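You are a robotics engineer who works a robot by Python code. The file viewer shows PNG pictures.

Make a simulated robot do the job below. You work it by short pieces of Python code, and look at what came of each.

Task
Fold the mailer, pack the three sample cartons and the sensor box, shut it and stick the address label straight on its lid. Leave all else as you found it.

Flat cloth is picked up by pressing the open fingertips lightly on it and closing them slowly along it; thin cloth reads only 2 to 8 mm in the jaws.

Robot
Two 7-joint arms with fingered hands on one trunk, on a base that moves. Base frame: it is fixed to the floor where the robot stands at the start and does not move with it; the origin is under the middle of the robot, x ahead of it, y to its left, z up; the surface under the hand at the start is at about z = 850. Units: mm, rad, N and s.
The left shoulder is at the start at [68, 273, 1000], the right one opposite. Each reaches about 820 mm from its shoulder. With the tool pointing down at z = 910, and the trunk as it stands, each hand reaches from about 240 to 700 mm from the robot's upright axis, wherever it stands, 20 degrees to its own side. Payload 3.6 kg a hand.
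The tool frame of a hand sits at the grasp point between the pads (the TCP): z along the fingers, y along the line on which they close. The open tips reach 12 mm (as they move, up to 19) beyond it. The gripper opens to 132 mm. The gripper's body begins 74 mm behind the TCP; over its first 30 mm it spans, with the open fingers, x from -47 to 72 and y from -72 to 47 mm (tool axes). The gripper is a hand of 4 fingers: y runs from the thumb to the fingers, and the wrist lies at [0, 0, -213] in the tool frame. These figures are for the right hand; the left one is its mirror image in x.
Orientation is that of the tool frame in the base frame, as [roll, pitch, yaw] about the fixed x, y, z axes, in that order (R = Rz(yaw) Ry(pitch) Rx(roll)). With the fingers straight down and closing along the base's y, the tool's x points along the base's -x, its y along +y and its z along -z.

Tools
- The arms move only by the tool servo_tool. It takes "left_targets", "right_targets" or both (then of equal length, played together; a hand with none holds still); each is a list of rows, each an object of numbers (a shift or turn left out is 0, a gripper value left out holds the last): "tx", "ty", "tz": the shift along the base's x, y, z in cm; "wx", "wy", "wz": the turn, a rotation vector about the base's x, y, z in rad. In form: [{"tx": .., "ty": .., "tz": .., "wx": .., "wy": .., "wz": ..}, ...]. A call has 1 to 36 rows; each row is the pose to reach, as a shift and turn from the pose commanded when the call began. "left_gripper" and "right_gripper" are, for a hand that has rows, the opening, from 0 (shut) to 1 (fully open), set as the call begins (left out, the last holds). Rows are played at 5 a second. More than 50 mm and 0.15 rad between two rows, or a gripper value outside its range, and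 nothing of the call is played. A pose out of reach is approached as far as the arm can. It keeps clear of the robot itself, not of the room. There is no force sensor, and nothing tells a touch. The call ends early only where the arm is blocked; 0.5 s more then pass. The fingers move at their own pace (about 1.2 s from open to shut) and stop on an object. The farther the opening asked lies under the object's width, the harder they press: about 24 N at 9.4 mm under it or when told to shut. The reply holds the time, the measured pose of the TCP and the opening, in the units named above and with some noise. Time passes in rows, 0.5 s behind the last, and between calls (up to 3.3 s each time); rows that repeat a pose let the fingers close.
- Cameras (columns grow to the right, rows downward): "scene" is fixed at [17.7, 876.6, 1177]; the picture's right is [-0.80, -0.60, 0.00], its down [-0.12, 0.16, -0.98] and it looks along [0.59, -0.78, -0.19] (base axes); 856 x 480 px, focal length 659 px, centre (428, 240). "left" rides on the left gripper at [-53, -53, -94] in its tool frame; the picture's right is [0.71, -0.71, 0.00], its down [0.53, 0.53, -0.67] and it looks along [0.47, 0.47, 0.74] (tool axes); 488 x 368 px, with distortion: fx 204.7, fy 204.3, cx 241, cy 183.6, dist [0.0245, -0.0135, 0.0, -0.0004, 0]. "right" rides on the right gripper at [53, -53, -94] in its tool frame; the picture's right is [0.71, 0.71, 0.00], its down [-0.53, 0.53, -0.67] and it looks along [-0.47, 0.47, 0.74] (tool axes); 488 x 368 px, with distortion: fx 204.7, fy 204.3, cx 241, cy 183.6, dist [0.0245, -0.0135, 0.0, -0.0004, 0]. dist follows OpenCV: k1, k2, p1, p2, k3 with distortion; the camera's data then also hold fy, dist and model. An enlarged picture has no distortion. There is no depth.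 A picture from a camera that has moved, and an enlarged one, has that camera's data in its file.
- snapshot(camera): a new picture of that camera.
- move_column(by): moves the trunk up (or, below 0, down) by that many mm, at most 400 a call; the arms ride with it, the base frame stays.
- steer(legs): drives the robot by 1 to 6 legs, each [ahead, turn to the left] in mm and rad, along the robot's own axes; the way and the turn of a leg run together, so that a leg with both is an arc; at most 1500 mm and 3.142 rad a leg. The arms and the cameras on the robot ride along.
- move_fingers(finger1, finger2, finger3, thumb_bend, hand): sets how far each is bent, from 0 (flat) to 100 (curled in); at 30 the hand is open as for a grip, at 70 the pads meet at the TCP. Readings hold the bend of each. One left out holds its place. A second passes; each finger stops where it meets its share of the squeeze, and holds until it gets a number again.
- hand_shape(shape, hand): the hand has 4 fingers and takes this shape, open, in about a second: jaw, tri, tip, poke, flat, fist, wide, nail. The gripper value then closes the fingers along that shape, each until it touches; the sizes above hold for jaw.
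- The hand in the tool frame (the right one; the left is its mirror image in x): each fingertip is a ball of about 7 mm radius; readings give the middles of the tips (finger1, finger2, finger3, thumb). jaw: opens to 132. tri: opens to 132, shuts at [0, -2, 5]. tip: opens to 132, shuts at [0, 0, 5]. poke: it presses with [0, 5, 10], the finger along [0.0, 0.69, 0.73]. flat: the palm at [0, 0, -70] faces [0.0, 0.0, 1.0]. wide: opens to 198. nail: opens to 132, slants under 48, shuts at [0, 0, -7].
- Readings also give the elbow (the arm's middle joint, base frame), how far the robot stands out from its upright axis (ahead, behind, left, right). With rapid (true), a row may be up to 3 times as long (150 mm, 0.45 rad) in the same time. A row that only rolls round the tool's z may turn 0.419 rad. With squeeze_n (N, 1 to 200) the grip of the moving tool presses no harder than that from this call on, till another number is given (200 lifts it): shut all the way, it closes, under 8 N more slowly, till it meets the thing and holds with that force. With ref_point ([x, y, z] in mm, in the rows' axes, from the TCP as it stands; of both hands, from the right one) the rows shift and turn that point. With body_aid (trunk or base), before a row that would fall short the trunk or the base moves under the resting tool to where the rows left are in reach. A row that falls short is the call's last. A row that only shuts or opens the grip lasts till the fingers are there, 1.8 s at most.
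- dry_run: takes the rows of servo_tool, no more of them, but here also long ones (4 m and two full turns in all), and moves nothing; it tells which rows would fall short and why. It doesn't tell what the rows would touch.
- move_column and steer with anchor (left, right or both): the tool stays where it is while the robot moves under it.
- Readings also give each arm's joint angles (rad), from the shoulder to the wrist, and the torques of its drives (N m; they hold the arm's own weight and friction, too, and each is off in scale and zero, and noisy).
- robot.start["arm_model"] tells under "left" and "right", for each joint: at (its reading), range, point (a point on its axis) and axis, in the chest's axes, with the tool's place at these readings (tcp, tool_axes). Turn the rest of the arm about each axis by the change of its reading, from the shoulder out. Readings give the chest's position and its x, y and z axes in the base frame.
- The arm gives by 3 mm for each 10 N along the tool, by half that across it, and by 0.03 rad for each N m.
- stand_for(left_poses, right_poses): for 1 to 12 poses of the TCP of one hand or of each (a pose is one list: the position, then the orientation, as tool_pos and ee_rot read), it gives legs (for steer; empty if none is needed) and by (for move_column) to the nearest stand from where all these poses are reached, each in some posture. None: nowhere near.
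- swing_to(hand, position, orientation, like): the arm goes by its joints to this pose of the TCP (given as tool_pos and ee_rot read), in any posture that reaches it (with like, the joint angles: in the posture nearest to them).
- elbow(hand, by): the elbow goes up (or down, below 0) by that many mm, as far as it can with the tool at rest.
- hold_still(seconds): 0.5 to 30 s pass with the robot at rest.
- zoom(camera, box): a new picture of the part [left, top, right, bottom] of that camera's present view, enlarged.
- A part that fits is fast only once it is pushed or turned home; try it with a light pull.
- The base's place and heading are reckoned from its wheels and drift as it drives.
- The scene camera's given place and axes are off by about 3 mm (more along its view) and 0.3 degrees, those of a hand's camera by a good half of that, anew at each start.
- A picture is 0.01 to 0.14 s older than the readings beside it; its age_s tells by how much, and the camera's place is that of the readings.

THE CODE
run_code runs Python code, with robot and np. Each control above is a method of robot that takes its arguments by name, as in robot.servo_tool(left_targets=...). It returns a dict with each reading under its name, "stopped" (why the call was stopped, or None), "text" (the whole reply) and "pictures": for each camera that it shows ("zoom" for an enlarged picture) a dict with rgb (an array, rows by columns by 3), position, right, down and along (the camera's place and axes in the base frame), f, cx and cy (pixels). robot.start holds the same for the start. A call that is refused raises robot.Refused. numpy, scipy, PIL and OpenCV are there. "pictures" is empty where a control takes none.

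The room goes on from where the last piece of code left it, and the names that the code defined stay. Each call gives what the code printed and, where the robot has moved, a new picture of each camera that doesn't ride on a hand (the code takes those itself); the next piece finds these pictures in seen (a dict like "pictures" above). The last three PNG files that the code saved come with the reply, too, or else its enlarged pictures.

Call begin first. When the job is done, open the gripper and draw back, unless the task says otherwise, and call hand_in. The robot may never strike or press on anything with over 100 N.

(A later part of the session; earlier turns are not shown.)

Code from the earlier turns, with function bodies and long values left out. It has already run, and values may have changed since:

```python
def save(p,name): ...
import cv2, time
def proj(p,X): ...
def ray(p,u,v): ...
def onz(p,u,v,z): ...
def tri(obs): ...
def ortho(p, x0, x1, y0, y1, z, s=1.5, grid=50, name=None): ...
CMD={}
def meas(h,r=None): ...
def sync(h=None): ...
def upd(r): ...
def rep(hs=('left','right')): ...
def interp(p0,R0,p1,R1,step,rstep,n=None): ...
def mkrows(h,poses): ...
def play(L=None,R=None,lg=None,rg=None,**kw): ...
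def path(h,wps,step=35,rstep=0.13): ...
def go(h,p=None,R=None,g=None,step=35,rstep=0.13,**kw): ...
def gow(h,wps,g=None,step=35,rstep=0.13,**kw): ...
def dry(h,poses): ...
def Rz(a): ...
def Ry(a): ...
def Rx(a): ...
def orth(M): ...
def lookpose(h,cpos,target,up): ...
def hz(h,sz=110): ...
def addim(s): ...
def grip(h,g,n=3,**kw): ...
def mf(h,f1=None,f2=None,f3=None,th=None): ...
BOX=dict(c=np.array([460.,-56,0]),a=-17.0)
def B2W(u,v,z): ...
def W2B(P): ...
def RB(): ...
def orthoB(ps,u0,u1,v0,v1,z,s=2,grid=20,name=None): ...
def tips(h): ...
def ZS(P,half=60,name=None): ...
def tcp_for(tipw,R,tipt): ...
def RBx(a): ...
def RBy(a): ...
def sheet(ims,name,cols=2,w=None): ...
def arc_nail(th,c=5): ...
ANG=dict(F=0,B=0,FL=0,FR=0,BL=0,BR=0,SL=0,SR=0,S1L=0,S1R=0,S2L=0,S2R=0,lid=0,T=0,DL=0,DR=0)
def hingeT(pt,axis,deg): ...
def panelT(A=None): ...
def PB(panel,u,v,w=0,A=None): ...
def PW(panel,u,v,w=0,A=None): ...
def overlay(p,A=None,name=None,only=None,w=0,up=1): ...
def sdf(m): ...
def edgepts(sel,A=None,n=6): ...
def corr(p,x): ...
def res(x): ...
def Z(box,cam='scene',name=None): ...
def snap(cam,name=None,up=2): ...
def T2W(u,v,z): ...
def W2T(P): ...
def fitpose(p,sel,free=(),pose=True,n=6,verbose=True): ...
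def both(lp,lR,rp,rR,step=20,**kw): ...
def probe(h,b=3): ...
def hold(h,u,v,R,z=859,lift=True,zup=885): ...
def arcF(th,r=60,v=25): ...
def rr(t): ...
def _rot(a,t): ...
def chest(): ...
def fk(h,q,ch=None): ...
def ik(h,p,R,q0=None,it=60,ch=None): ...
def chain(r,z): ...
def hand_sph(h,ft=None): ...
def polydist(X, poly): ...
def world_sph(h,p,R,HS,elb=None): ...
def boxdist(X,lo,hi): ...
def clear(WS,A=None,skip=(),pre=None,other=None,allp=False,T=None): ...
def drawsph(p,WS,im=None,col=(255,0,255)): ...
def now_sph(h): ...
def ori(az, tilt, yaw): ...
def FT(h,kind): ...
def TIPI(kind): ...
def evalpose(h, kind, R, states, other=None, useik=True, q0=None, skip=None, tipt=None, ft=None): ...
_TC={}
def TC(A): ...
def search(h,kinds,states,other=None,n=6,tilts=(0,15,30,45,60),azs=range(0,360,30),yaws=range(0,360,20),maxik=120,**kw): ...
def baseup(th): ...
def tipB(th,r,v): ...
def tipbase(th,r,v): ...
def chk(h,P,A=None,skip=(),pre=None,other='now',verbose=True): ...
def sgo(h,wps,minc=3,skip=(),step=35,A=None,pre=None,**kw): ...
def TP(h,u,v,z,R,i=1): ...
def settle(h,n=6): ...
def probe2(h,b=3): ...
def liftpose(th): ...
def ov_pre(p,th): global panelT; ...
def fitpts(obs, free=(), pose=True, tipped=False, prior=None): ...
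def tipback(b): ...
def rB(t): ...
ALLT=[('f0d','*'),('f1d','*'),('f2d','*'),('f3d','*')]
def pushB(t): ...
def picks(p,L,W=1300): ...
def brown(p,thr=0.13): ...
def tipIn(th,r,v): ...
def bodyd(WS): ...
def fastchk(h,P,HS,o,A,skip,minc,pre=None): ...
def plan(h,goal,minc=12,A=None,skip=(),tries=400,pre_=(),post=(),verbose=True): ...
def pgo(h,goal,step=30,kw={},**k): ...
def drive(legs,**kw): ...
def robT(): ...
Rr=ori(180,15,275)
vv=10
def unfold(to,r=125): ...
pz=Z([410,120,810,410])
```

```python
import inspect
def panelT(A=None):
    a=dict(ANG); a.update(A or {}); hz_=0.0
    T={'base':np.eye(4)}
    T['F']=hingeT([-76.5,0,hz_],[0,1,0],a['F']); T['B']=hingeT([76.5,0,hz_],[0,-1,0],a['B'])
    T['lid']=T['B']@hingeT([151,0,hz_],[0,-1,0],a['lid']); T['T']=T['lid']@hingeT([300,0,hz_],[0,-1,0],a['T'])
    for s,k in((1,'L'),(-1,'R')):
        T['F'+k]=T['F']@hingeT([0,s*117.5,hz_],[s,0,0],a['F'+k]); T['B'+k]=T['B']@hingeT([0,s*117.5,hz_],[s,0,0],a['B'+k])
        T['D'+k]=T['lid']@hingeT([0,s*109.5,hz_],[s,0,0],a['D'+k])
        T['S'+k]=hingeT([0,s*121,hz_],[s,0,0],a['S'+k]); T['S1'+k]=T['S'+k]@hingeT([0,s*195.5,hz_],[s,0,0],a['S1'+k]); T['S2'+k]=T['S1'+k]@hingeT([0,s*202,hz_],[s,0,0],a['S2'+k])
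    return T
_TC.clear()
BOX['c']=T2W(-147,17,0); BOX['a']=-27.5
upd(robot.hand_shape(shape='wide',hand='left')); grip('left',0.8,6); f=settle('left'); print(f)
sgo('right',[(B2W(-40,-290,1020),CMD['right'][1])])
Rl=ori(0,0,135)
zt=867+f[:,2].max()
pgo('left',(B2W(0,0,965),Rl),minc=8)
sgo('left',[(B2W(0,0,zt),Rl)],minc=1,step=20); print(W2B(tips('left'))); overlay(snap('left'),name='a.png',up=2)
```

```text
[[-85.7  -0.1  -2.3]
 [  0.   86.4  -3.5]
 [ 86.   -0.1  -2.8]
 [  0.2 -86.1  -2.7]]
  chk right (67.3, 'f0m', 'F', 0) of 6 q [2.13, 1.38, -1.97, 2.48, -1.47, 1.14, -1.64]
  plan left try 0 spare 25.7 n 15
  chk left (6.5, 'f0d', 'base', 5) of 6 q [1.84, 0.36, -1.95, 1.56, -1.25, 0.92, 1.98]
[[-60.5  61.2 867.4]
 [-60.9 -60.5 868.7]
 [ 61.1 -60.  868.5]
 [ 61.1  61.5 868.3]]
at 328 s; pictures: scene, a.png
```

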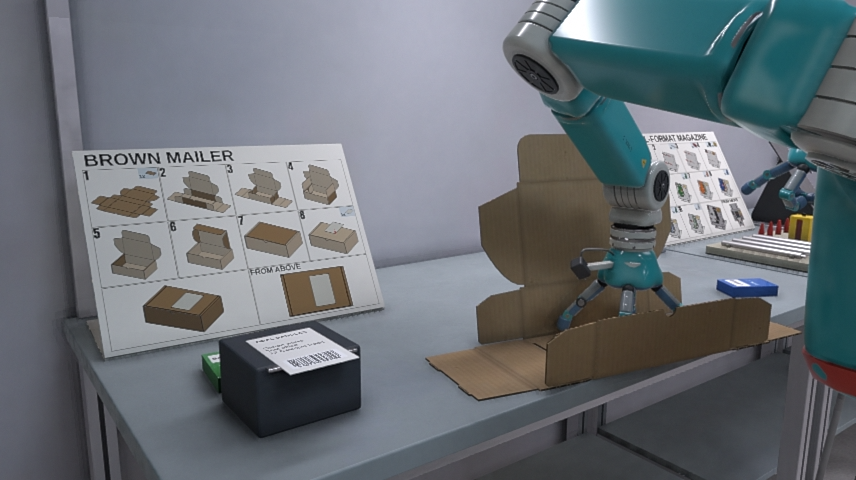

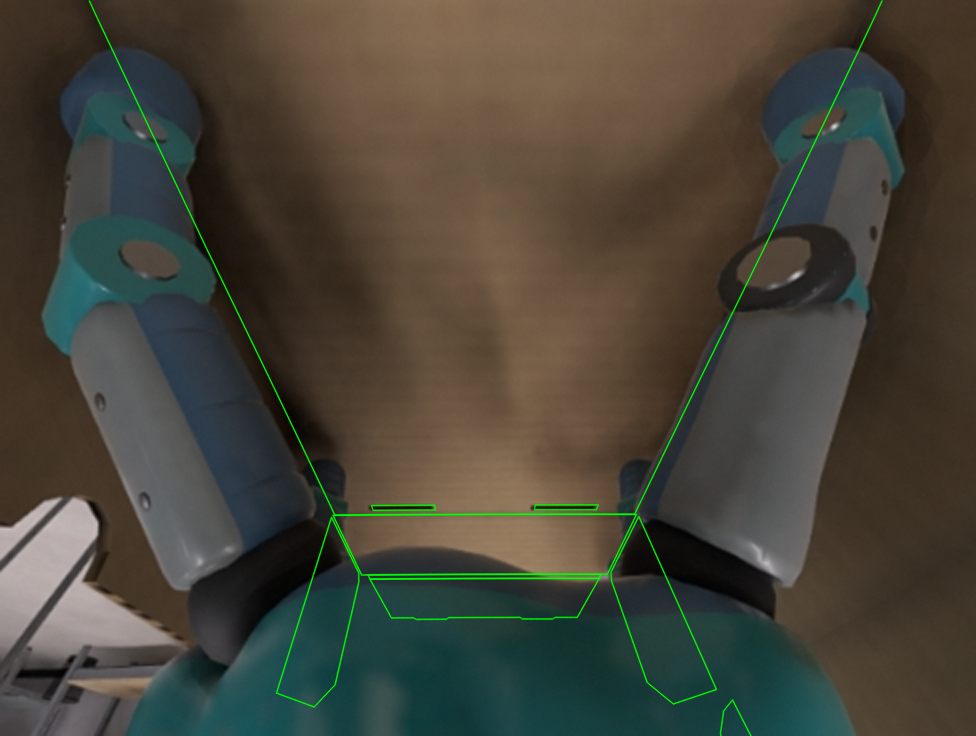

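```python
p,R=CMD['left']
go('left',T2W(-143,12,zt),Rz(19.5)*R,rstep=0.03)
go('left',None,Rz(10.5)*R,rstep=0.06)
BOX['c']=T2W(-143,14,0); BOX['a']=-17
sgo('left',[(B2W(-5,0,965),None),(B2W(-120,230,1060),ori(0,0,90))],minc=0)
pz=Z([410,120,810,410])
SEL4={'T':[0,1,2,3,4,5,6,7],'DL':[2,3,4,5,6,7],'DR':[2,3,4,5,6,7],'BL':[2,3,4],'S2L':[0,1,3,5,7,9,10],'SL':[0],'S2R':[0,1],'FR':[2,3]}
fitpose(pz,SEL4,free=('B','lid'))
sheet([overlay(pz)],'a.png',1,1300)
```

```text
chk left (7.0, 'f0d', 'F', 0) of 11 q [2.13, 1.4, -1.82, 2.38, -1.14, 1.28, 1.24]
box [-143.9   15.5] a -16.09 {'B': np.float64(81.4), 'lid': np.float64(-2.1)} res 0.69
at 335 s; pictures: scene, a.png
```

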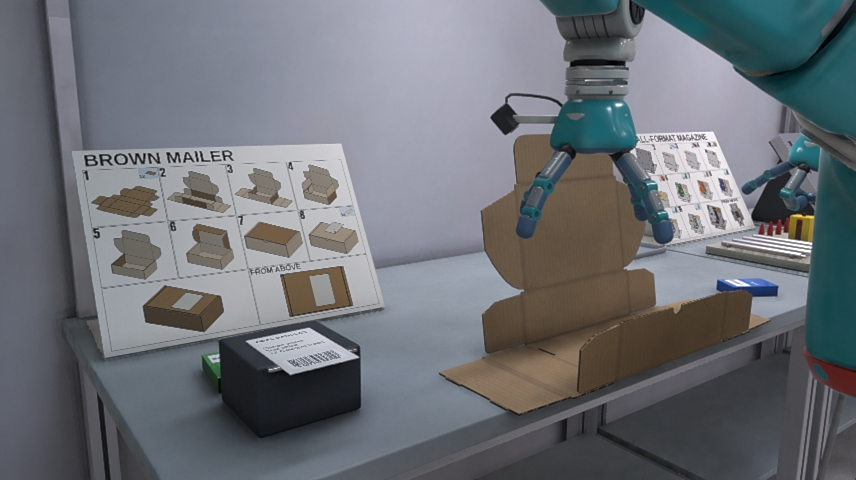

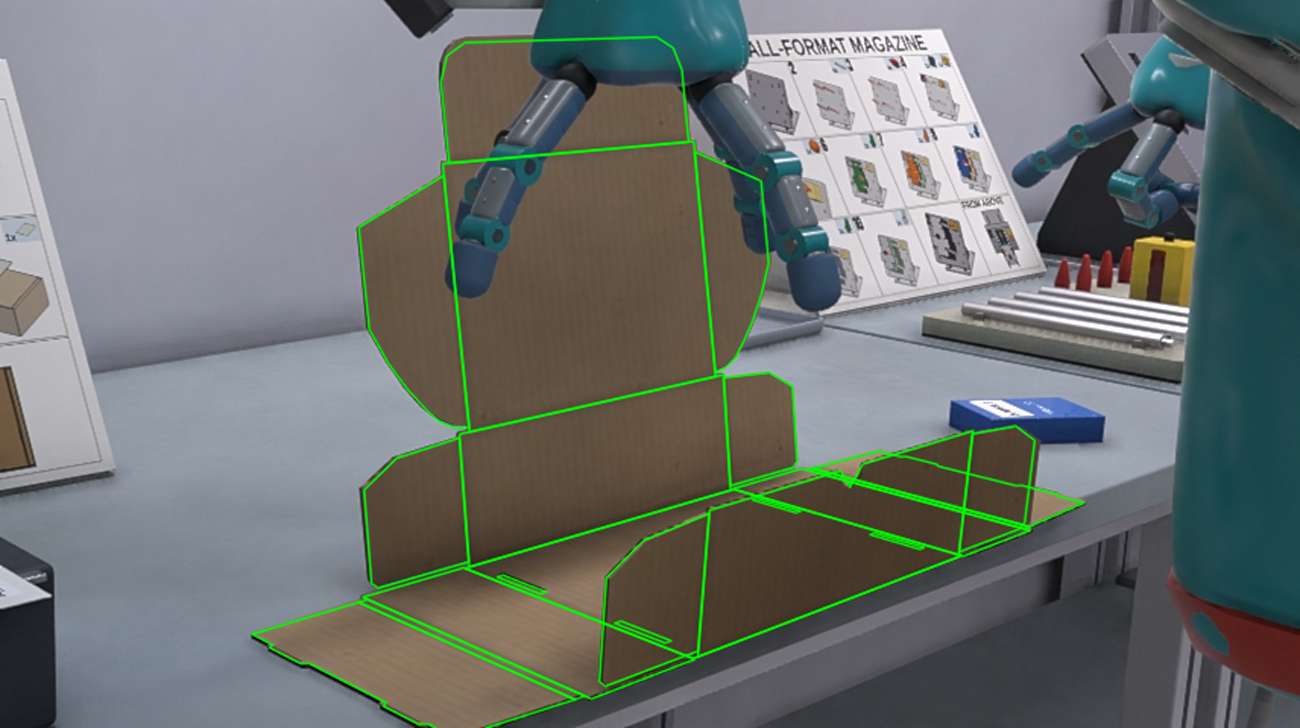

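```python
ANG['B']=82; ANG['lid']=-3; ANG['F']=88.5
for k in('FL','FR','BL','BR'): ANG[k]=-3
sgo('right',[(B2W(-40,-270,1030),ori(0,0,200))])
upd(robot.hand_shape(shape='jaw',hand='right')); grip('right',0.62,5); settle('right')
Rh=ori(0,0,45)
pgo('right',(B2W(-3,-50,965),Rh),minc=8)
sgo('right',[(B2W(-3,-50,872),Rh)],minc=0,step=25); go('right',B2W(-3,-50,860),step=6); rep(['right'])
probe2('left',3)
```

```text
chk right (114.5, 'f0p', 'DR', 8) of 9 q [2.1, 1.24, -1.99, 2.1, -1.16, 1.17, -0.88]
  plan right try 0 spare 34.9 n 21
  chk right (6.4, 'f2d', 'base', 3) of 4 q [2.13, 0.21, -2.33, 1.59, -0.69, 0.61, 1.85]
right pos [313.  -47.6 865.2] err [ 3.7 -0.4  5.2] roterr 0.006 w 81.8 q [2.11, 0.2, -2.34, 1.57, -0.69, 0.61, 1.84]
left [[-18.9, -0.1, -26.9], [-0.1, 97.3, -10.9], [19.9, -0.2, -27.5], [-0.5, 23.3, -33.8]]
at 359 s; pictures: scene
```

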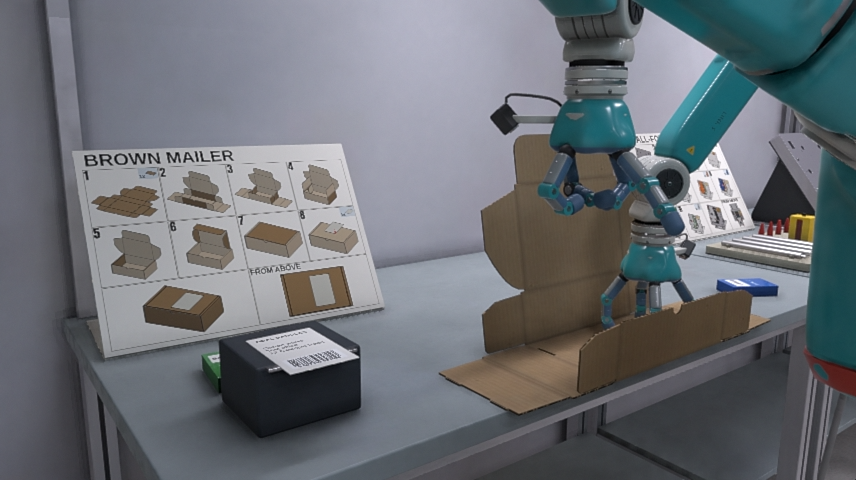

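```python
def optimise(h,kind,states,nk=3,iters=260,seed=0,skip=None,other='now',init=None,ft=None,tipt=None,cap=25):
    # orientation (lean vector a,b in degrees; yaw) at nk key points along the states
    r=np.random.default_rng(seed); o=now_sph('left' if h=='right' else 'right') if isinstance(other,str) else other
    n=len(states); f=np.linspace(0,1,n); kf=np.linspace(0,1,nk)
    def Rs(x,f=f):
        a,b,y=[np.interp(f,kf,x[:,i]) if nk>1 else np.full(len(f),x[0,i]) for i in range(3)]
        return [ori(np.degrees(np.arctan2(bb,aa)),np.hypot(aa,bb),yy) for aa,bb,yy in zip(a,b,y)]
    def score(x,useik):
        q0=np.array([1.7,.9,-1.8,1.8,-1.4,1.0,0.]); y=x[0,2]
        q0[6]=np.radians(((y-45)+180)%360-180) if h=='left' else np.radians(((150-y)+180)%360-180)
        w,qs=evalpose(h,kind,Rs(x),states,o,useik,q0=q0,skip=skip,ft=ft,tipt=tipt); s=min(w[0],cap)
        if w[0]<-8 and w[1]!='ik': s=-8-(n-w[-1])*3+w[0]*.1
        if qs and len(qs)==n:
            Q=np.array(qs); s-=60*max(0,Q[:,3].max()-2.3)+60*max(0,0.7-Q[:,3].min())+40*max(0,np.abs(Q[:,6]).max()-2.7)+40*max(0,np.abs(Q[:,5]).max()-1.8)
        return s-0.01*np.abs(np.diff(x,axis=0)).sum()-0.01*np.hypot(x[:,0],x[:,1]).mean(),w,qs
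    c=[]
    for i in range(0 if init is not None else 250):
        x=np.tile([r.normal()*28,r.normal()*28,r.uniform(0,360)],(nk,1))+r.normal(size=(nk,3))*[8,8,15]; c.append((score(x,False)[0],i,x))
    c.sort(key=lambda t:-t[0]); starts=[t[2] for t in c[:25]] if init is None else [np.array(init,float)]
    starts=sorted([(score(x,True)[0],i,x) for i,x in enumerate(starts)],key=lambda t:-t[0])[:3]; best=None
    for s,_,x in starts:
        for it in range(iters//len(starts)):
            x2=x+r.normal(size=x.shape)*[6,6,10]*(r.random(x.shape)<.5)*r.choice([.4,1,2]); s2=score(x2,True)[0]
            if s2>s: s,x=s2,x2
        if best is None or s>best[0]: best=(s,x)
    s,w,qs=score(best[1],True); print('score %.1f'%s,w,best[1].round(0).tolist(),np.round(qs[0],1).tolist() if qs else None,np.round(qs[-1],1).tolist() if qs else None)
    x=best[1]; return (lambda ff: Rs(x,np.atleast_1d(ff))[0]),x
def tipE(k,al,r=None,hgt=24,w=-10.5):
    s=1 if k[1]=='L' else -1; sg=-1 if k[0]=='F' else 1
    r=r if r is not None else 63-5*np.radians(al)
    return tuple(PB(k,sg*(76.5+hgt),s*(117.5+r),w,{k:al}))
t0=time.time(); EP={}
als=np.linspace(-12,142,8)
for k in('FL','BL'):
    st=[(tipE(k,a),{k:max(a,-3)},None) for a in als]
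    EP[k]=optimise('left','f2',st,skip=[('f1d',k),('f1m',k),('f1d','base'),('f1d','SL')],iters=240); print(time.time()-t0)
```

```text
score 13.5 (14.0, 'f2m', 'S2L', 0) [[7.0, 3.0, 179.0], [1.0, 5.0, 158.0], [-1.0, 4.0, 168.0]] [1.6, 1.3, -2.0, 2.2, -1.6, 0.9, 2.7] [1.7, 0.9, -1.9, 2.0, -1.6, 0.9, 2.7]
16.669448614120483
score 15.4 (16.0, 'f1d', 'table', 0) [[4.0, -3.0, 147.0], [2.0, 7.0, 183.0], [2.0, 7.0, 186.0]] [1.5, 0.7, -1.8, 0.9, -1.2, 1.2, 1.5] [1.6, 0.9, -1.9, 1.7, -1.3, 0.9, 2.7]
29.751742839813232
at 359 s; pictures: none, as the robot has not moved
```

```python
def earposes(h,k,a0,a1,step=9):
    f=EP[k][0]; A=np.linspace(a0,a1,max(2,int(abs(a1-a0)/step)+1))
    return [TP(h,*tipE(k,a),f(np.clip((a+12)/154,0,1))) for a in A],A
def foldear(h,k,to,frm=-12,back=55,dwell=4):
    P,A=earposes(h,k,frm,to)
    w=chk(h,P,[{k:max(a,ANG[k])} for a in A],[('f1d',k),('f1m',k)])
    if w[0]<2: raise RuntimeError(str(w))
    pl=(lambda P:play(L=P)) if h=='left' else (lambda P:play(R=P))
    pl(P+P[-1:]*dwell); print('tip',W2B(tips(h))[1],'want',np.array(tipE(k,to)))
    s=1 if k[1]=='L' else -1
    i1=overlay(ZS(B2W(0,s*110,890),85),{k:to},only=('base','F','B',k))
    pl(earposes(h,k,to,back)[0]); return i1
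P,_=earposes('left','FL',-14,0)
pgo('left',(P[0][0]+[0,0,70],P[0][1]),minc=8); sgo('left',[P[0]],minc=2)
i1=foldear('left','FL',128,back=50)
i2=overlay(ZS(B2W(0,110,890),85),{'FL':80},only=('base','F','B','FL')); sheet([i1,i2],'a.png')
overlay(snap('left'),{'FL':80},'b.png',up=2); overlay(snap('right'),{'FL':80},'c.png',up=2)
```

```text
plan left try 0 spare 25.1 n 15
  chk left (8.1, 'f1m', 'FL', 1) of 2 q [1.74, 1.23, -2.18, 2.22, -1.54, 0.84, 2.71]
  chk left (13.4, 'f1p', 'FL', 1) of 16 q [1.75, 0.92, -2.06, 1.92, -1.45, 0.8, 2.55]
tip [-30.3  92.4 876.2] want [-29.8  93.9 878.2]
at 370 s; pictures: scene, a.png, b.png, c.png
```

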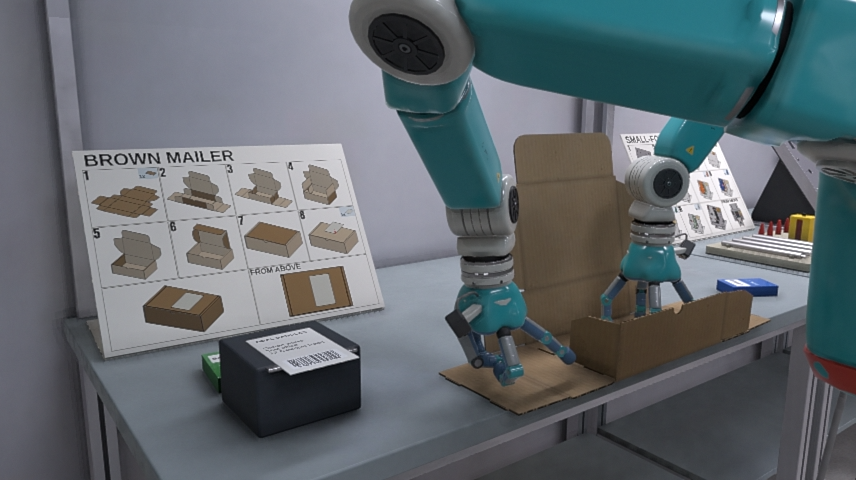

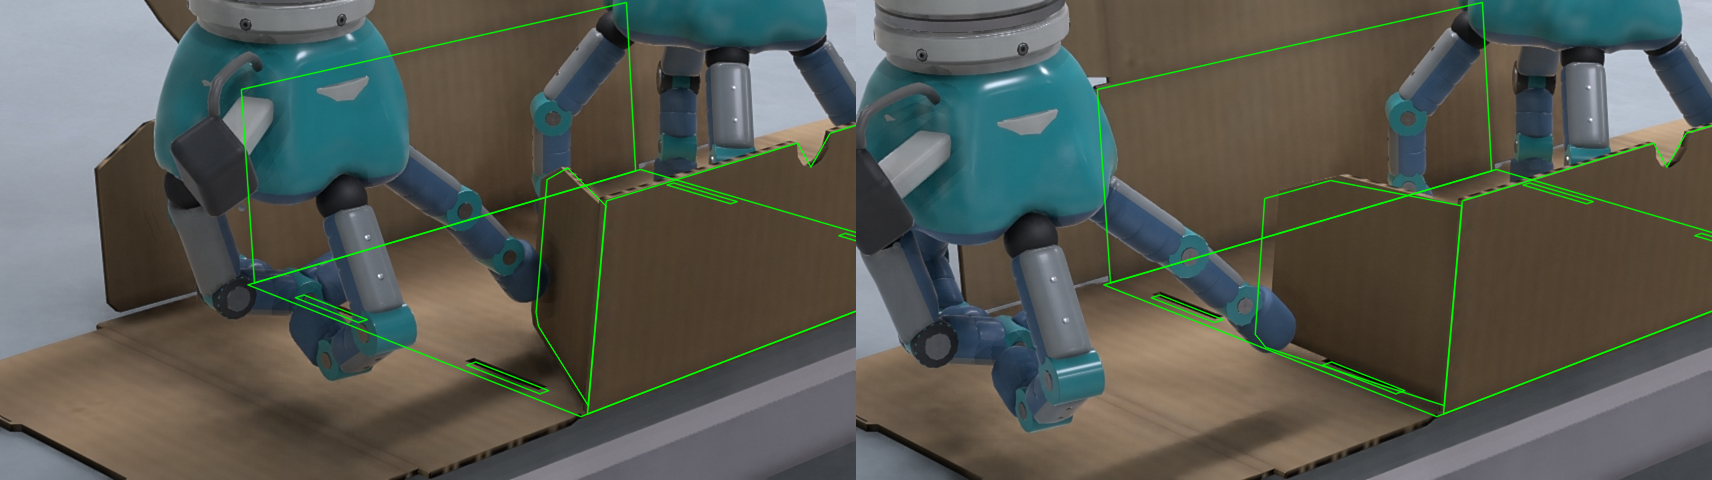

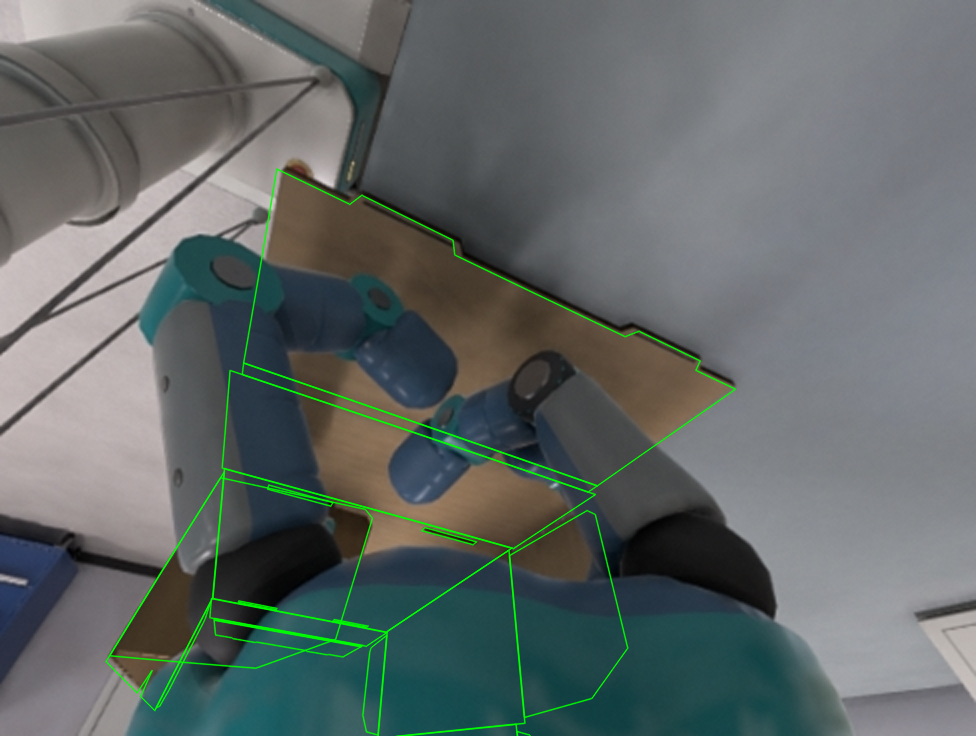

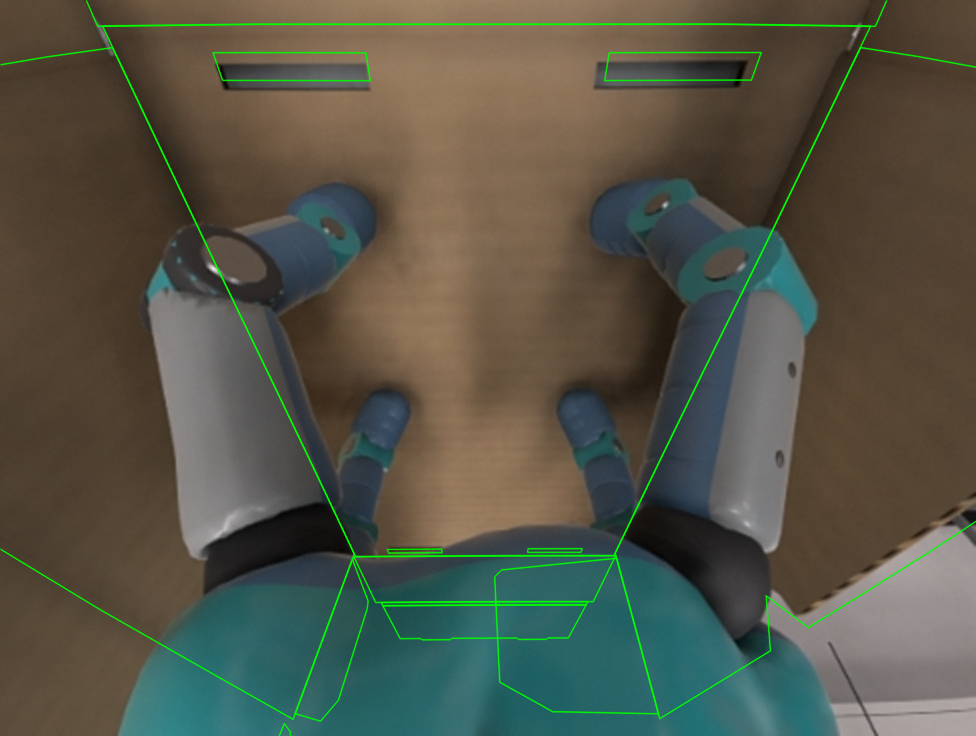

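```python
ANG['FL']=85
P,_=earposes('left','BL',-14,0)
p,R=CMD['left']; vb=RB().apply([0,1,0])
pgo('left',(P[0][0]+vb*35+[0,0,10],P[0][1]),minc=8,pre_=[(p+vb*20+[0,0,15],R)]); sgo('left',[P[0]],minc=2)
i1=foldear('left','BL',128,back=55)
p,R=CMD['left']; sgo('left',[(p+vb*25,R),(B2W(-60,300,1010),ori(0,0,170))],A={'BL':85})
i2=overlay(ZS(B2W(0,110,890),85),{'BL':85},only=('base','F','B','FL','BL')); sheet([i1,i2],'a.png')
overlay(snap('left'),{'BL':85},'b.png',up=2)
```

```text
plan left try 0 spare 7.1 n 10
  chk left (10.5, 'f1d', 'BL', 0) of 2 q [1.55, 0.66, -1.9, 0.93, -1.13, 1.22, 1.47]
  chk left (16.1, 'f1d', 'table', 0) of 16 q [1.7, 0.91, -2.03, 1.76, -1.26, 0.81, 2.64]
tip [ 33.7  92.4 884.7] want [ 33.   93.9 883.4]
  chk left (21.1, 'f2m', 'S2L', 0) of 7 q [2.13, 1.46, -2.1, 2.2, -1.25, 1.18, 2.34]
at 381 s; pictures: scene, a.png, b.png
```

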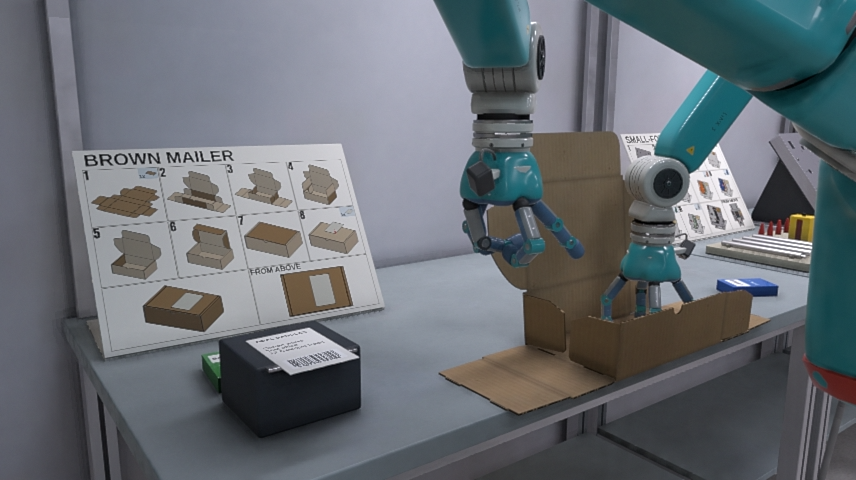

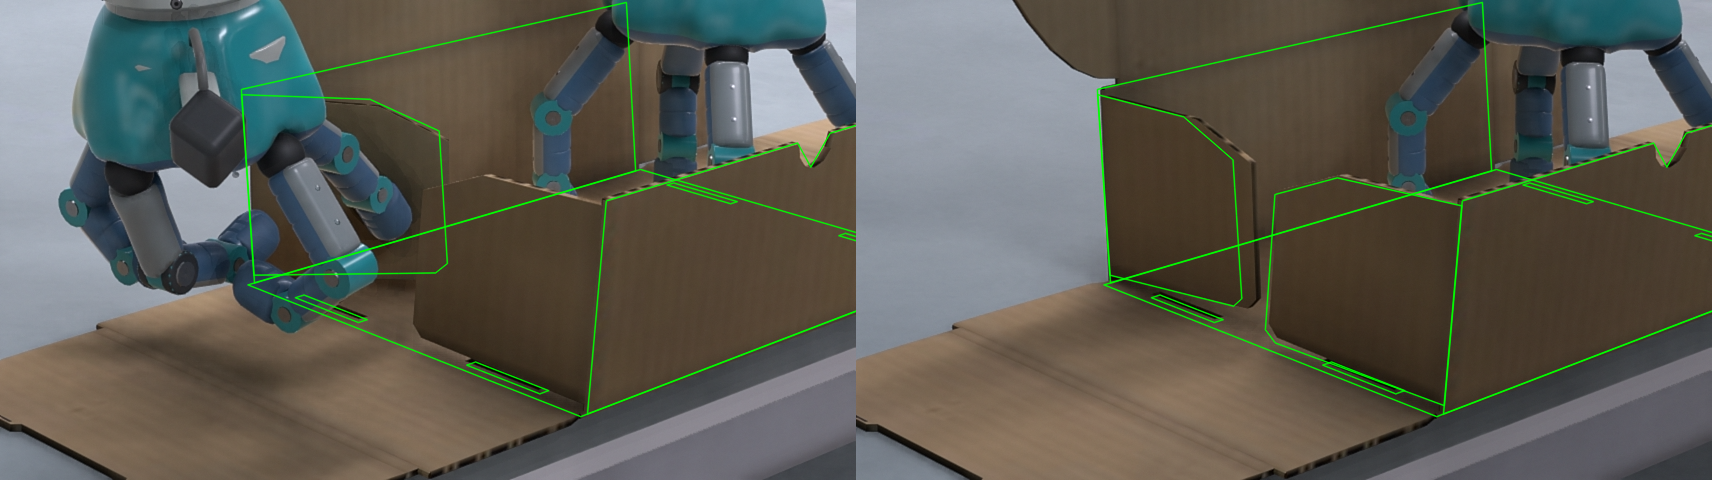

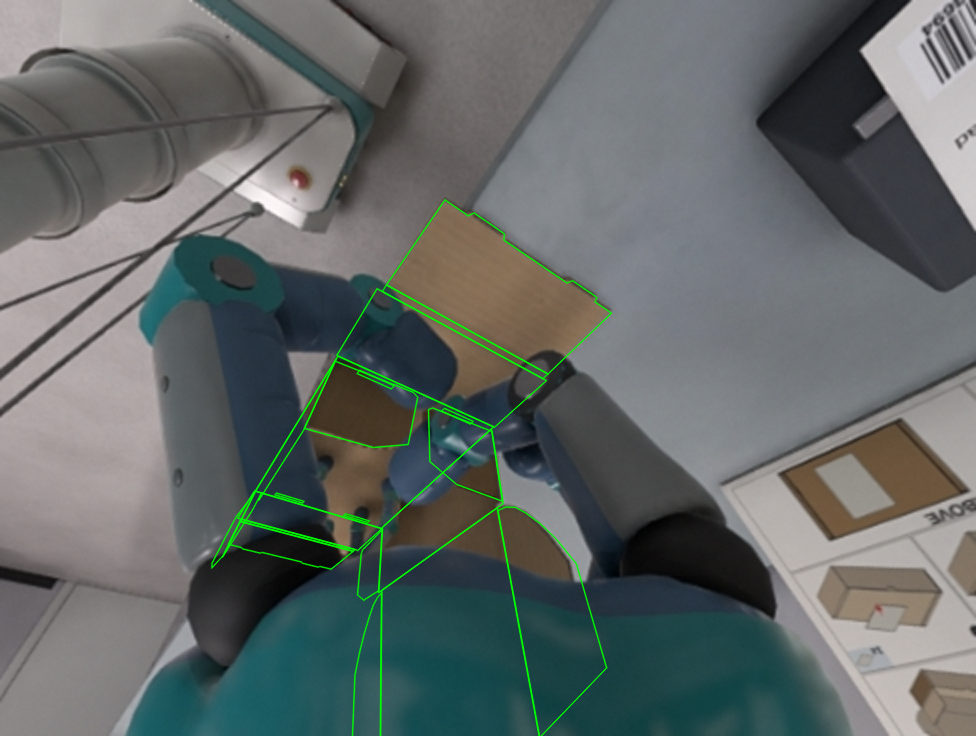

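```python
ANG['BL']=94; ANG['B']=85
def camdir(h,yaw): 
    a=np.radians(yaw-45 if h=='left' else yaw-135); return np.array([np.cos(a),np.sin(a)])
def over(h,u,v,yaw,z=1010,off=55):
    c=np.array([u,v])-off*camdir(h,yaw); return B2W(c[0],c[1],z),ori(0,0,yaw)
def ZH(h,P,half=90,name=None):
    p=snap(h); c=proj(p,np.array(P,float)); d=(np.array(P)-p['position'])@p['along']; w=max(41,half*204/d); hh=w*368/488
    b=np.array([c[0]-w,c[1]-hh,c[0]+w,c[1]+hh])
    b[[0,2]]+=max(0,-b[0])-max(0,b[2]-488); b[[1,3]]+=max(0,-b[1])-max(0,b[3]-368)
    b=np.clip(b,0,[488,368,488,368])
    return Z([float(x) for x in b],h,name)
pgo('left',over('left',0,122,45,z=1020),minc=8)
ph=ZH('left',B2W(0,115,890),110)
overlay(ph,name='a.png',up=2.5); save(ph,'b.png')
```

```text
plan left try 0 spare 61.9 n 18
at 385 s; pictures: scene, a.png, b.png
```

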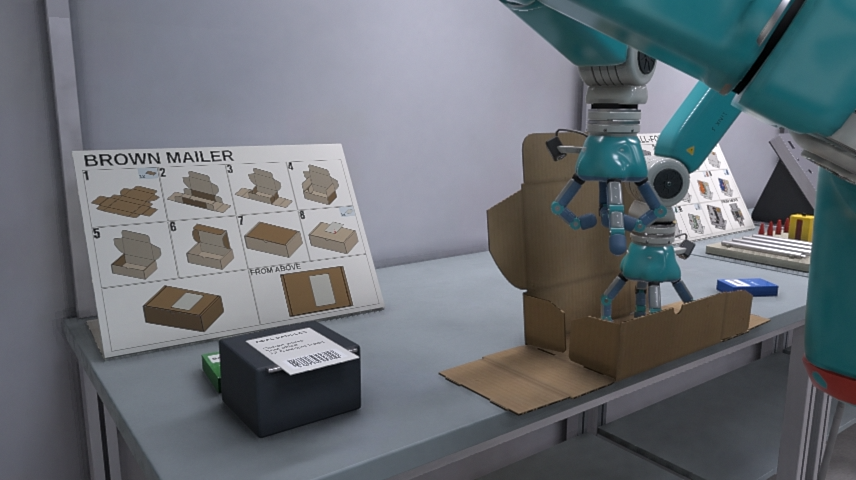

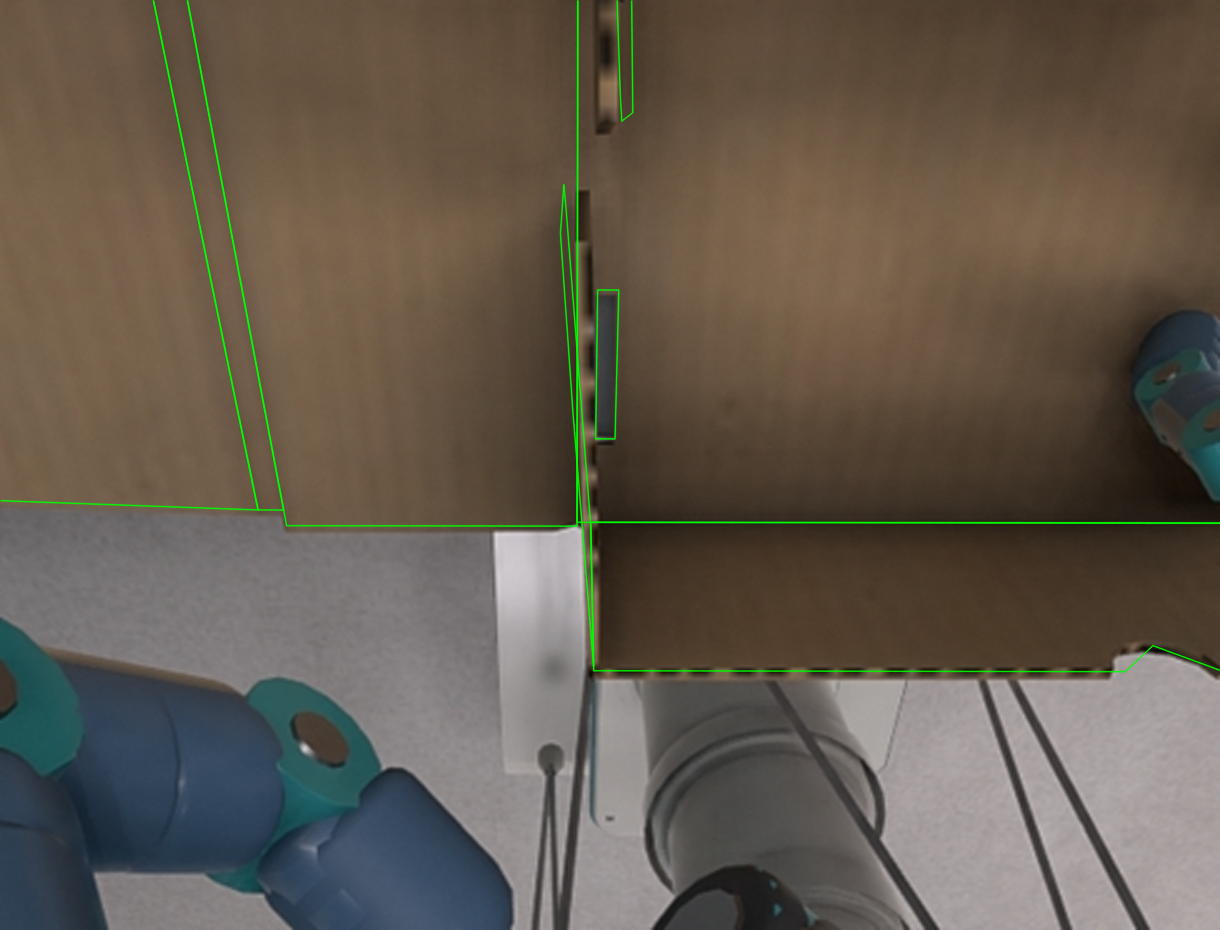

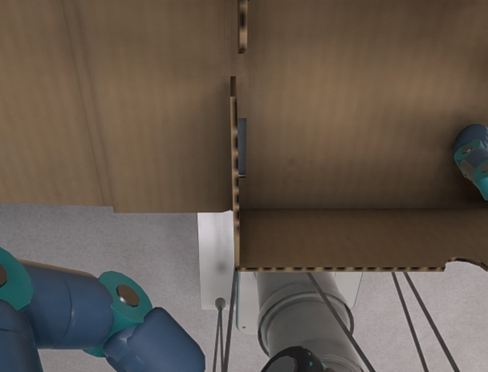

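```python
ANG['FL']=88.5; ANG['BL']=93.3
def tipEi(k,al,r=60,hgt=45): return tipE(k,al,r,hgt,7.5)
st=[(tipEi('BL',a),{'BL':min(a,93)},None) for a in (104,90,78)]
f,x=optimise('left','f2',st,nk=1,skip=[('f1d','BL')],iters=120); Rn=f(0)
```

```text
score 3.1 (3.3, 'f1m', 'BL', 1) [[16.0, -2.0, 290.0]] [1.8, 0.6, -1.8, 1.8, -1.1, 1.2, -1.5] [1.8, 0.7, -1.8, 1.8, -1.1, 1.2, -1.5]
at 385 s; pictures: none, as the robot has not moved
```

```python
o=search('left',['f2'],st,other=now_sph('right'),tilts=(20,30,40),azs=(90,120,150,180),yaws=range(0,360,15),n=5,skip=[('f1d','BL'),('f1m','BL')],maxik=40)
_,_,az,tl_,yw,_,_=o[0]; Rn=ori(az,tl_,yw)
g=TP('left',*tipEi('BL',106),Rn)
pgo('left',(g[0]+[0,0,50],Rn),minc=6); sgo('left',[g],minc=1,step=20)
play(L=[TP('left',*tipEi('BL',a),Rn) for a in (100,94,88,83,80,80,80)]); print(W2B(tips('left'))[1],tipEi('BL',80))
i1=overlay(ZS(B2W(0,110,890),85),{'BL':80},only=('base','F','B','FL','BL'))
play(L=[TP('left',*tipEi('BL',a),Rn) for a in (88,96,104)])
go('left',np.array(CMD['left'][0])+[0,0,60])
i2=overlay(ZS(B2W(0,110,890),85),{'BL':88},only=('base','F','B','FL','BL')); sheet([i1,i2],'a.png')
```

```text
63 clear, 39 reachable
(11.6, 'f2', 90, 40, 345, ('cam', 'other:wrist', 0), [1.51, 0.91, -1.53, 1.9, -1.27, 0.64, -0.71])
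(10.8, 'f2', 90, 20, 195, ('f1p', 'BL', 0), [1.79, 1.0, -2.21, 1.91, -1.07, 0.49, 2.63])
(10.6, 'f2', 90, 20, 180, ('f1p', 'BL', 0), [1.72, 1.0, -2.1, 1.8, -1.05, 0.58, 2.3])
(10.5, 'f2', 180, 20, 180, ('f1p', 'BL', 0), [2.08, 0.78, -2.4, 2.08, -1.96, 0.58, -2.87])
(10.5, 'f2', 120, 20, 180, ('f1p', 'BL', 0), [1.79, 1.0, -2.19, 1.94, -1.5, 0.44, 2.74])
  plan left try 0 spare 16.1 n 12
  chk left (10.4, 'f1m', 'BL', 2) of 3 q [1.45, 0.9, -1.46, 1.9, -1.31, 0.69, -0.69]
[ 22.  121.5 902.9] (np.float64(20.26098723778204), np.float64(120.53283251242426), np.float64(903.0921687540344))
at 393 s; pictures: scene, a.png
```

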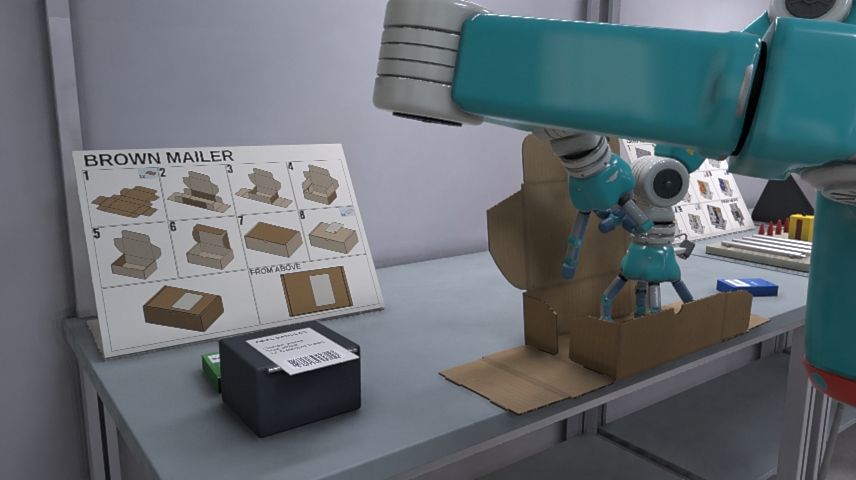

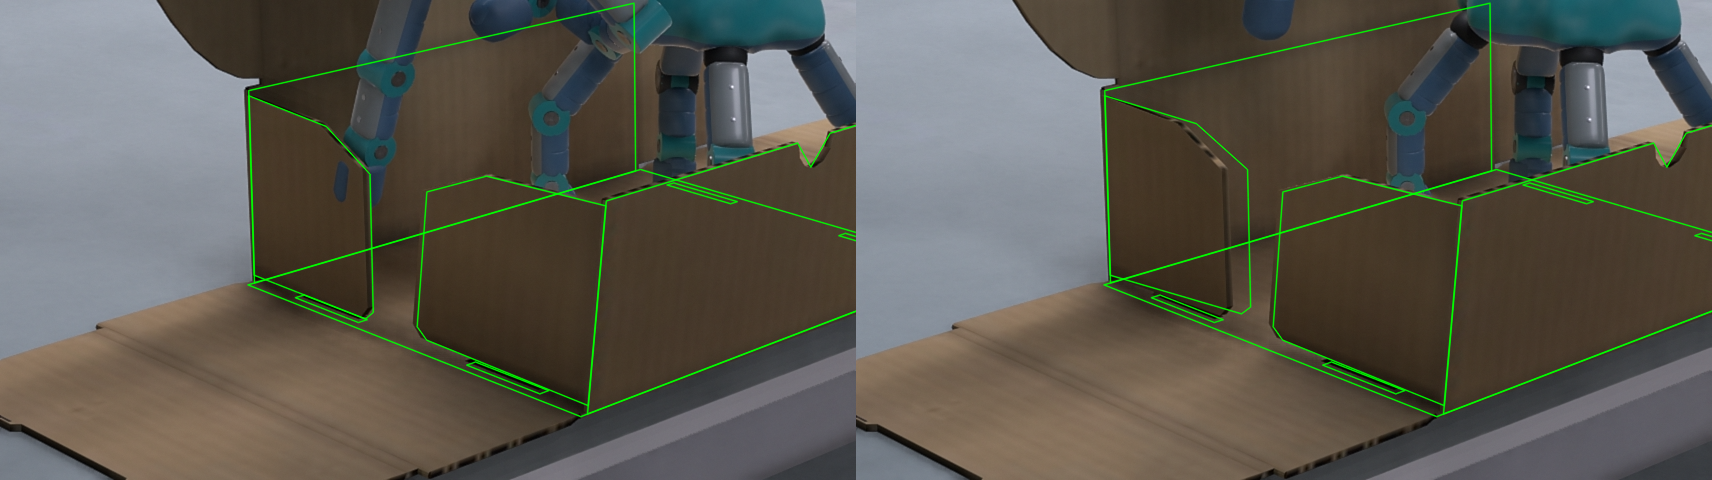

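```python
ANG['BL']=81
g=TP('left',*tipE('BL',66,60,45),Rn)
sgo('left',[(g[0]+[0,0,62],Rn),g],minc=1,step=20)
play(L=[TP('left',*tipE('BL',a,60,45),Rn) for a in (72,78,83,86,88,88)]); print(W2B(tips('left'))[1],tipE('BL',88,60,45))
play(L=[TP('left',*tipE('BL',a,60,45),Rn) for a in (80,70)])
go('left',np.array(CMD['left'][0])+[0,0,70]+vb*20)
ANG['BL']=89
i2=overlay(ZS(B2W(0,110,890),85),only=('base','F','B','FL','BL')); sheet([i2],'a.png',1,1200)
```

```text
chk left (14.8, 'f1m', 'BL', 6) of 7 q [1.37, 1.06, -1.41, 1.94, -1.22, 0.74, -0.86]
[ 19.7 131.2 902. ] (np.float64(21.051788114369305), np.float64(130.08757348585056), np.float64(903.0229826422267))
at 399 s; pictures: scene, a.png
```

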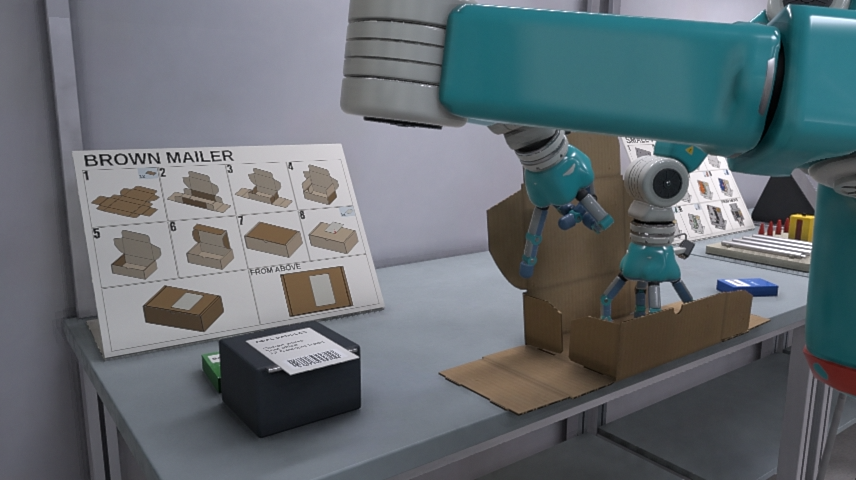

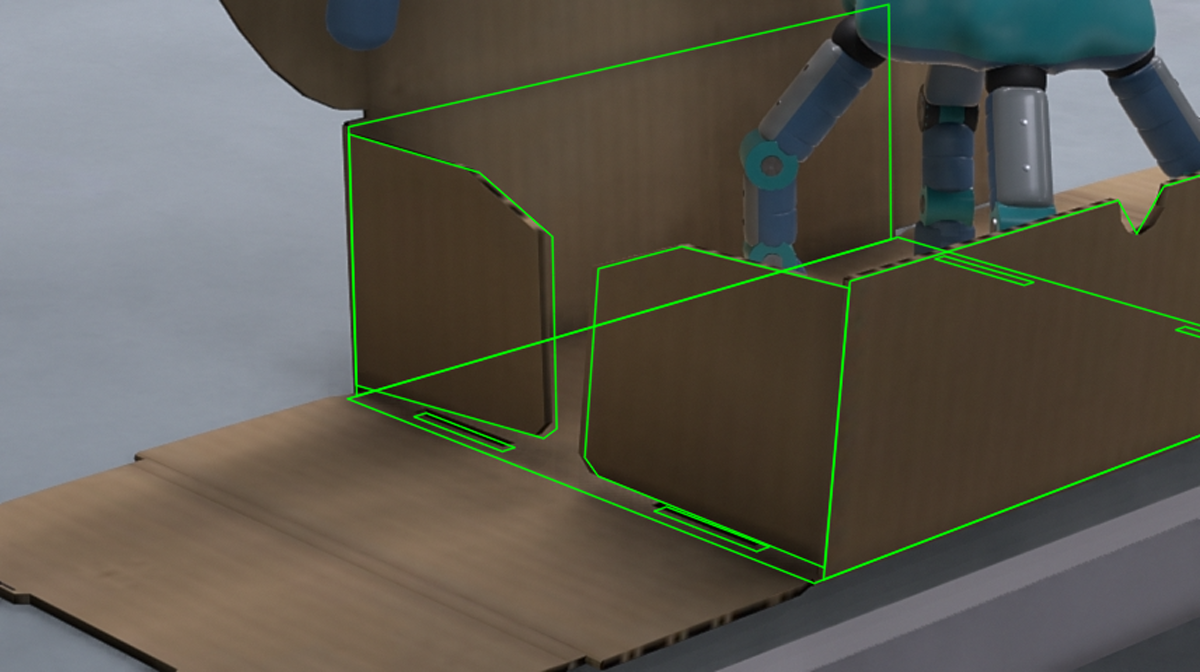

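```python
ANG['BL']=88
sgo('right',[(B2W(-5,-50,965),None)],minc=-9,skip=ALLT,step=25)
pgo('right',(B2W(-40,-290,1010),ori(0,0,20)),minc=10)
sgo('left',[(B2W(-30,200,1040),ori(90,10,30))])
upd(robot.hand_shape(shape='jaw',hand='left')); grip('left',0.62,5); settle('left')
Rh=ori(0,0,135)
pgo('left',(B2W(-3,40,965),Rh),minc=8)
sgo('left',[(B2W(-3,40,872),Rh)],minc=0,step=25); go('left',B2W(-3,40,859),step=6); rep(['left'])
probe2('right',3)
for k in('FR','BR'):
    st=[(tipE(k,a),{k:max(a,-3)},None) for a in als]
    init=[[7,-3,1],[1,-5,22],[-1,-4,12]] if k=='FR' else [[4,3,33],[2,-7,-3],[2,-7,-6]]
    EP[k]=optimise('right','f2',st,skip=[('f1d',k),('f1m',k),('f1d','base'),('f1d','SR')],iters=100,init=init)
```

```text
chk right (25.3, 'f0p', 'F', 0) of 5 q [2.28, 0.35, -2.25, 1.65, -0.63, 0.77, 1.8]
  plan right try 0 spare 40.4 n 12
  chk left (38.1, 'f0p', 'DL', 0) of 8 q [1.76, 1.29, -1.53, 2.08, -1.19, 1.26, 0.05]
  plan left try 0 spare 32.1 n 15
  chk left (6.1, 'f3d', 'base', 3) of 4 q [1.77, 0.5, -1.88, 1.67, -1.37, 0.99, 2.2]
left pos [333.8  39.4 864.5] err [-0.4  0.1  5.5] roterr 0.005 w 81.0 q [1.75, 0.5, -1.87, 1.66, -1.39, 0.99, 2.2]
right [[19.0, 0.5, -27.8], [0.0, 96.7, -9.9], [-19.1, 0.5, -26.7], [-0.3, 23.0, -32.9]]
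score 12.9 (13.2, 'f1p', 'FR', 0) [[8.0, -3.0, 5.0], [5.0, -3.0, 14.0], [0.0, -5.0, 14.0]] [1.6, 1.2, -2.0, 2.1, -1.5, 1.0, 2.7] [1.6, 0.8, -1.9, 1.9, -1.5, 0.9, 2.6]
score 15.5 (17.4, 'f1d', 'table', 0) [[3.0, -2.0, 34.0], [6.0, -3.0, -6.0], [-1.0, -5.0, -2.0]] [1.5, 0.6, -1.8, 0.9, -1.2, 1.2, 1.5] [1.7, 0.8, -1.9, 1.7, -1.4, 0.9, 2.7]
at 426 s; pictures: scene
```

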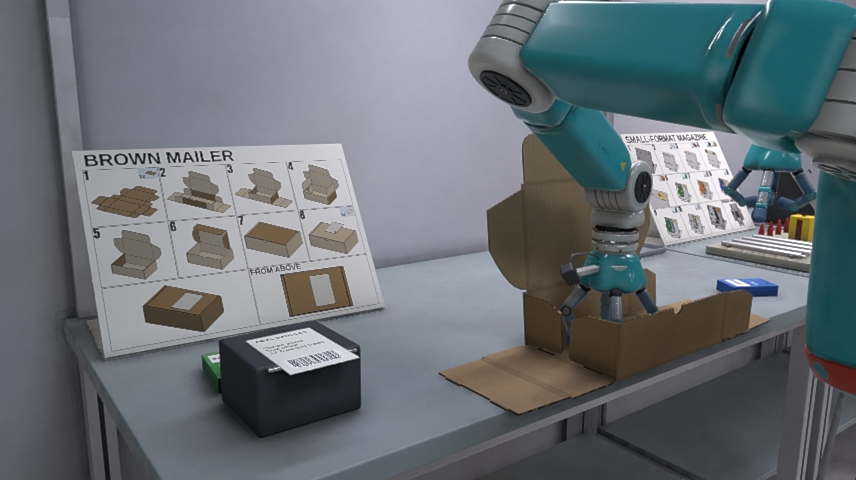

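```python
P,_=earposes('right','FR',-14,0)
pgo('right',(P[0][0]+[0,0,70],P[0][1]),minc=8); sgo('right',[P[0]],minc=2)
i1=foldear('right','FR',128,back=50); ANG['FR']=88
P,_=earposes('right','BR',-14,0)
p,R=CMD['right']
pgo('right',(P[0][0]-vb*35+[0,0,10],P[0][1]),minc=8,pre_=[(p-vb*20+[0,0,15],R)]); sgo('right',[P[0]],minc=2)
i2=foldear('right','BR',124,back=55); ANG['BR']=90
p,R=CMD['right']; sgo('right',[(p-vb*25+[0,0,10],R),(B2W(-50,-260,1010),ori(0,0,30))])
pgo('right',over('right',25,-122,135,z=1020),minc=8)
ph=ZH('right',B2W(0,-115,890),110)
sheet([i1,i2],'b.png'); overlay(ph,name='a.png',up=2.5)
```

```text
plan right try 0 spare 25.1 n 6
  chk right (6.7, 'f1m', 'FR', 1) of 2 q [1.88, 1.02, -2.32, 2.15, -1.36, 0.7, 2.63]
  chk right (12.9, 'f1p', 'FR', 1) of 16 q [1.82, 0.78, -2.12, 1.86, -1.32, 0.74, 2.52]
tip [-29.  -98.  876.1] want [-29.8 -93.9 878.2]
  plan right try 0 spare 5.3 n 10
  chk right (9.2, 'f1d', 'BR', 0) of 2 q [1.56, 0.61, -1.9, 0.92, -1.06, 1.17, 1.44]
  chk right (17.9, 'f1p', 'BR', 1) of 16 q [1.81, 0.77, -2.11, 1.74, -1.24, 0.78, 2.69]
tip [ 29.  -93.4 881.2] want [ 29.6 -97.  881.2]
  chk right (33.0, 'f1d', 'SR', 0) of 6 q [2.12, 1.19, -2.06, 2.15, -1.19, 1.07, 2.14]
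  plan right try 0 spare 37.9 n 15
at 450 s; pictures: scene, b.png, a.png
```

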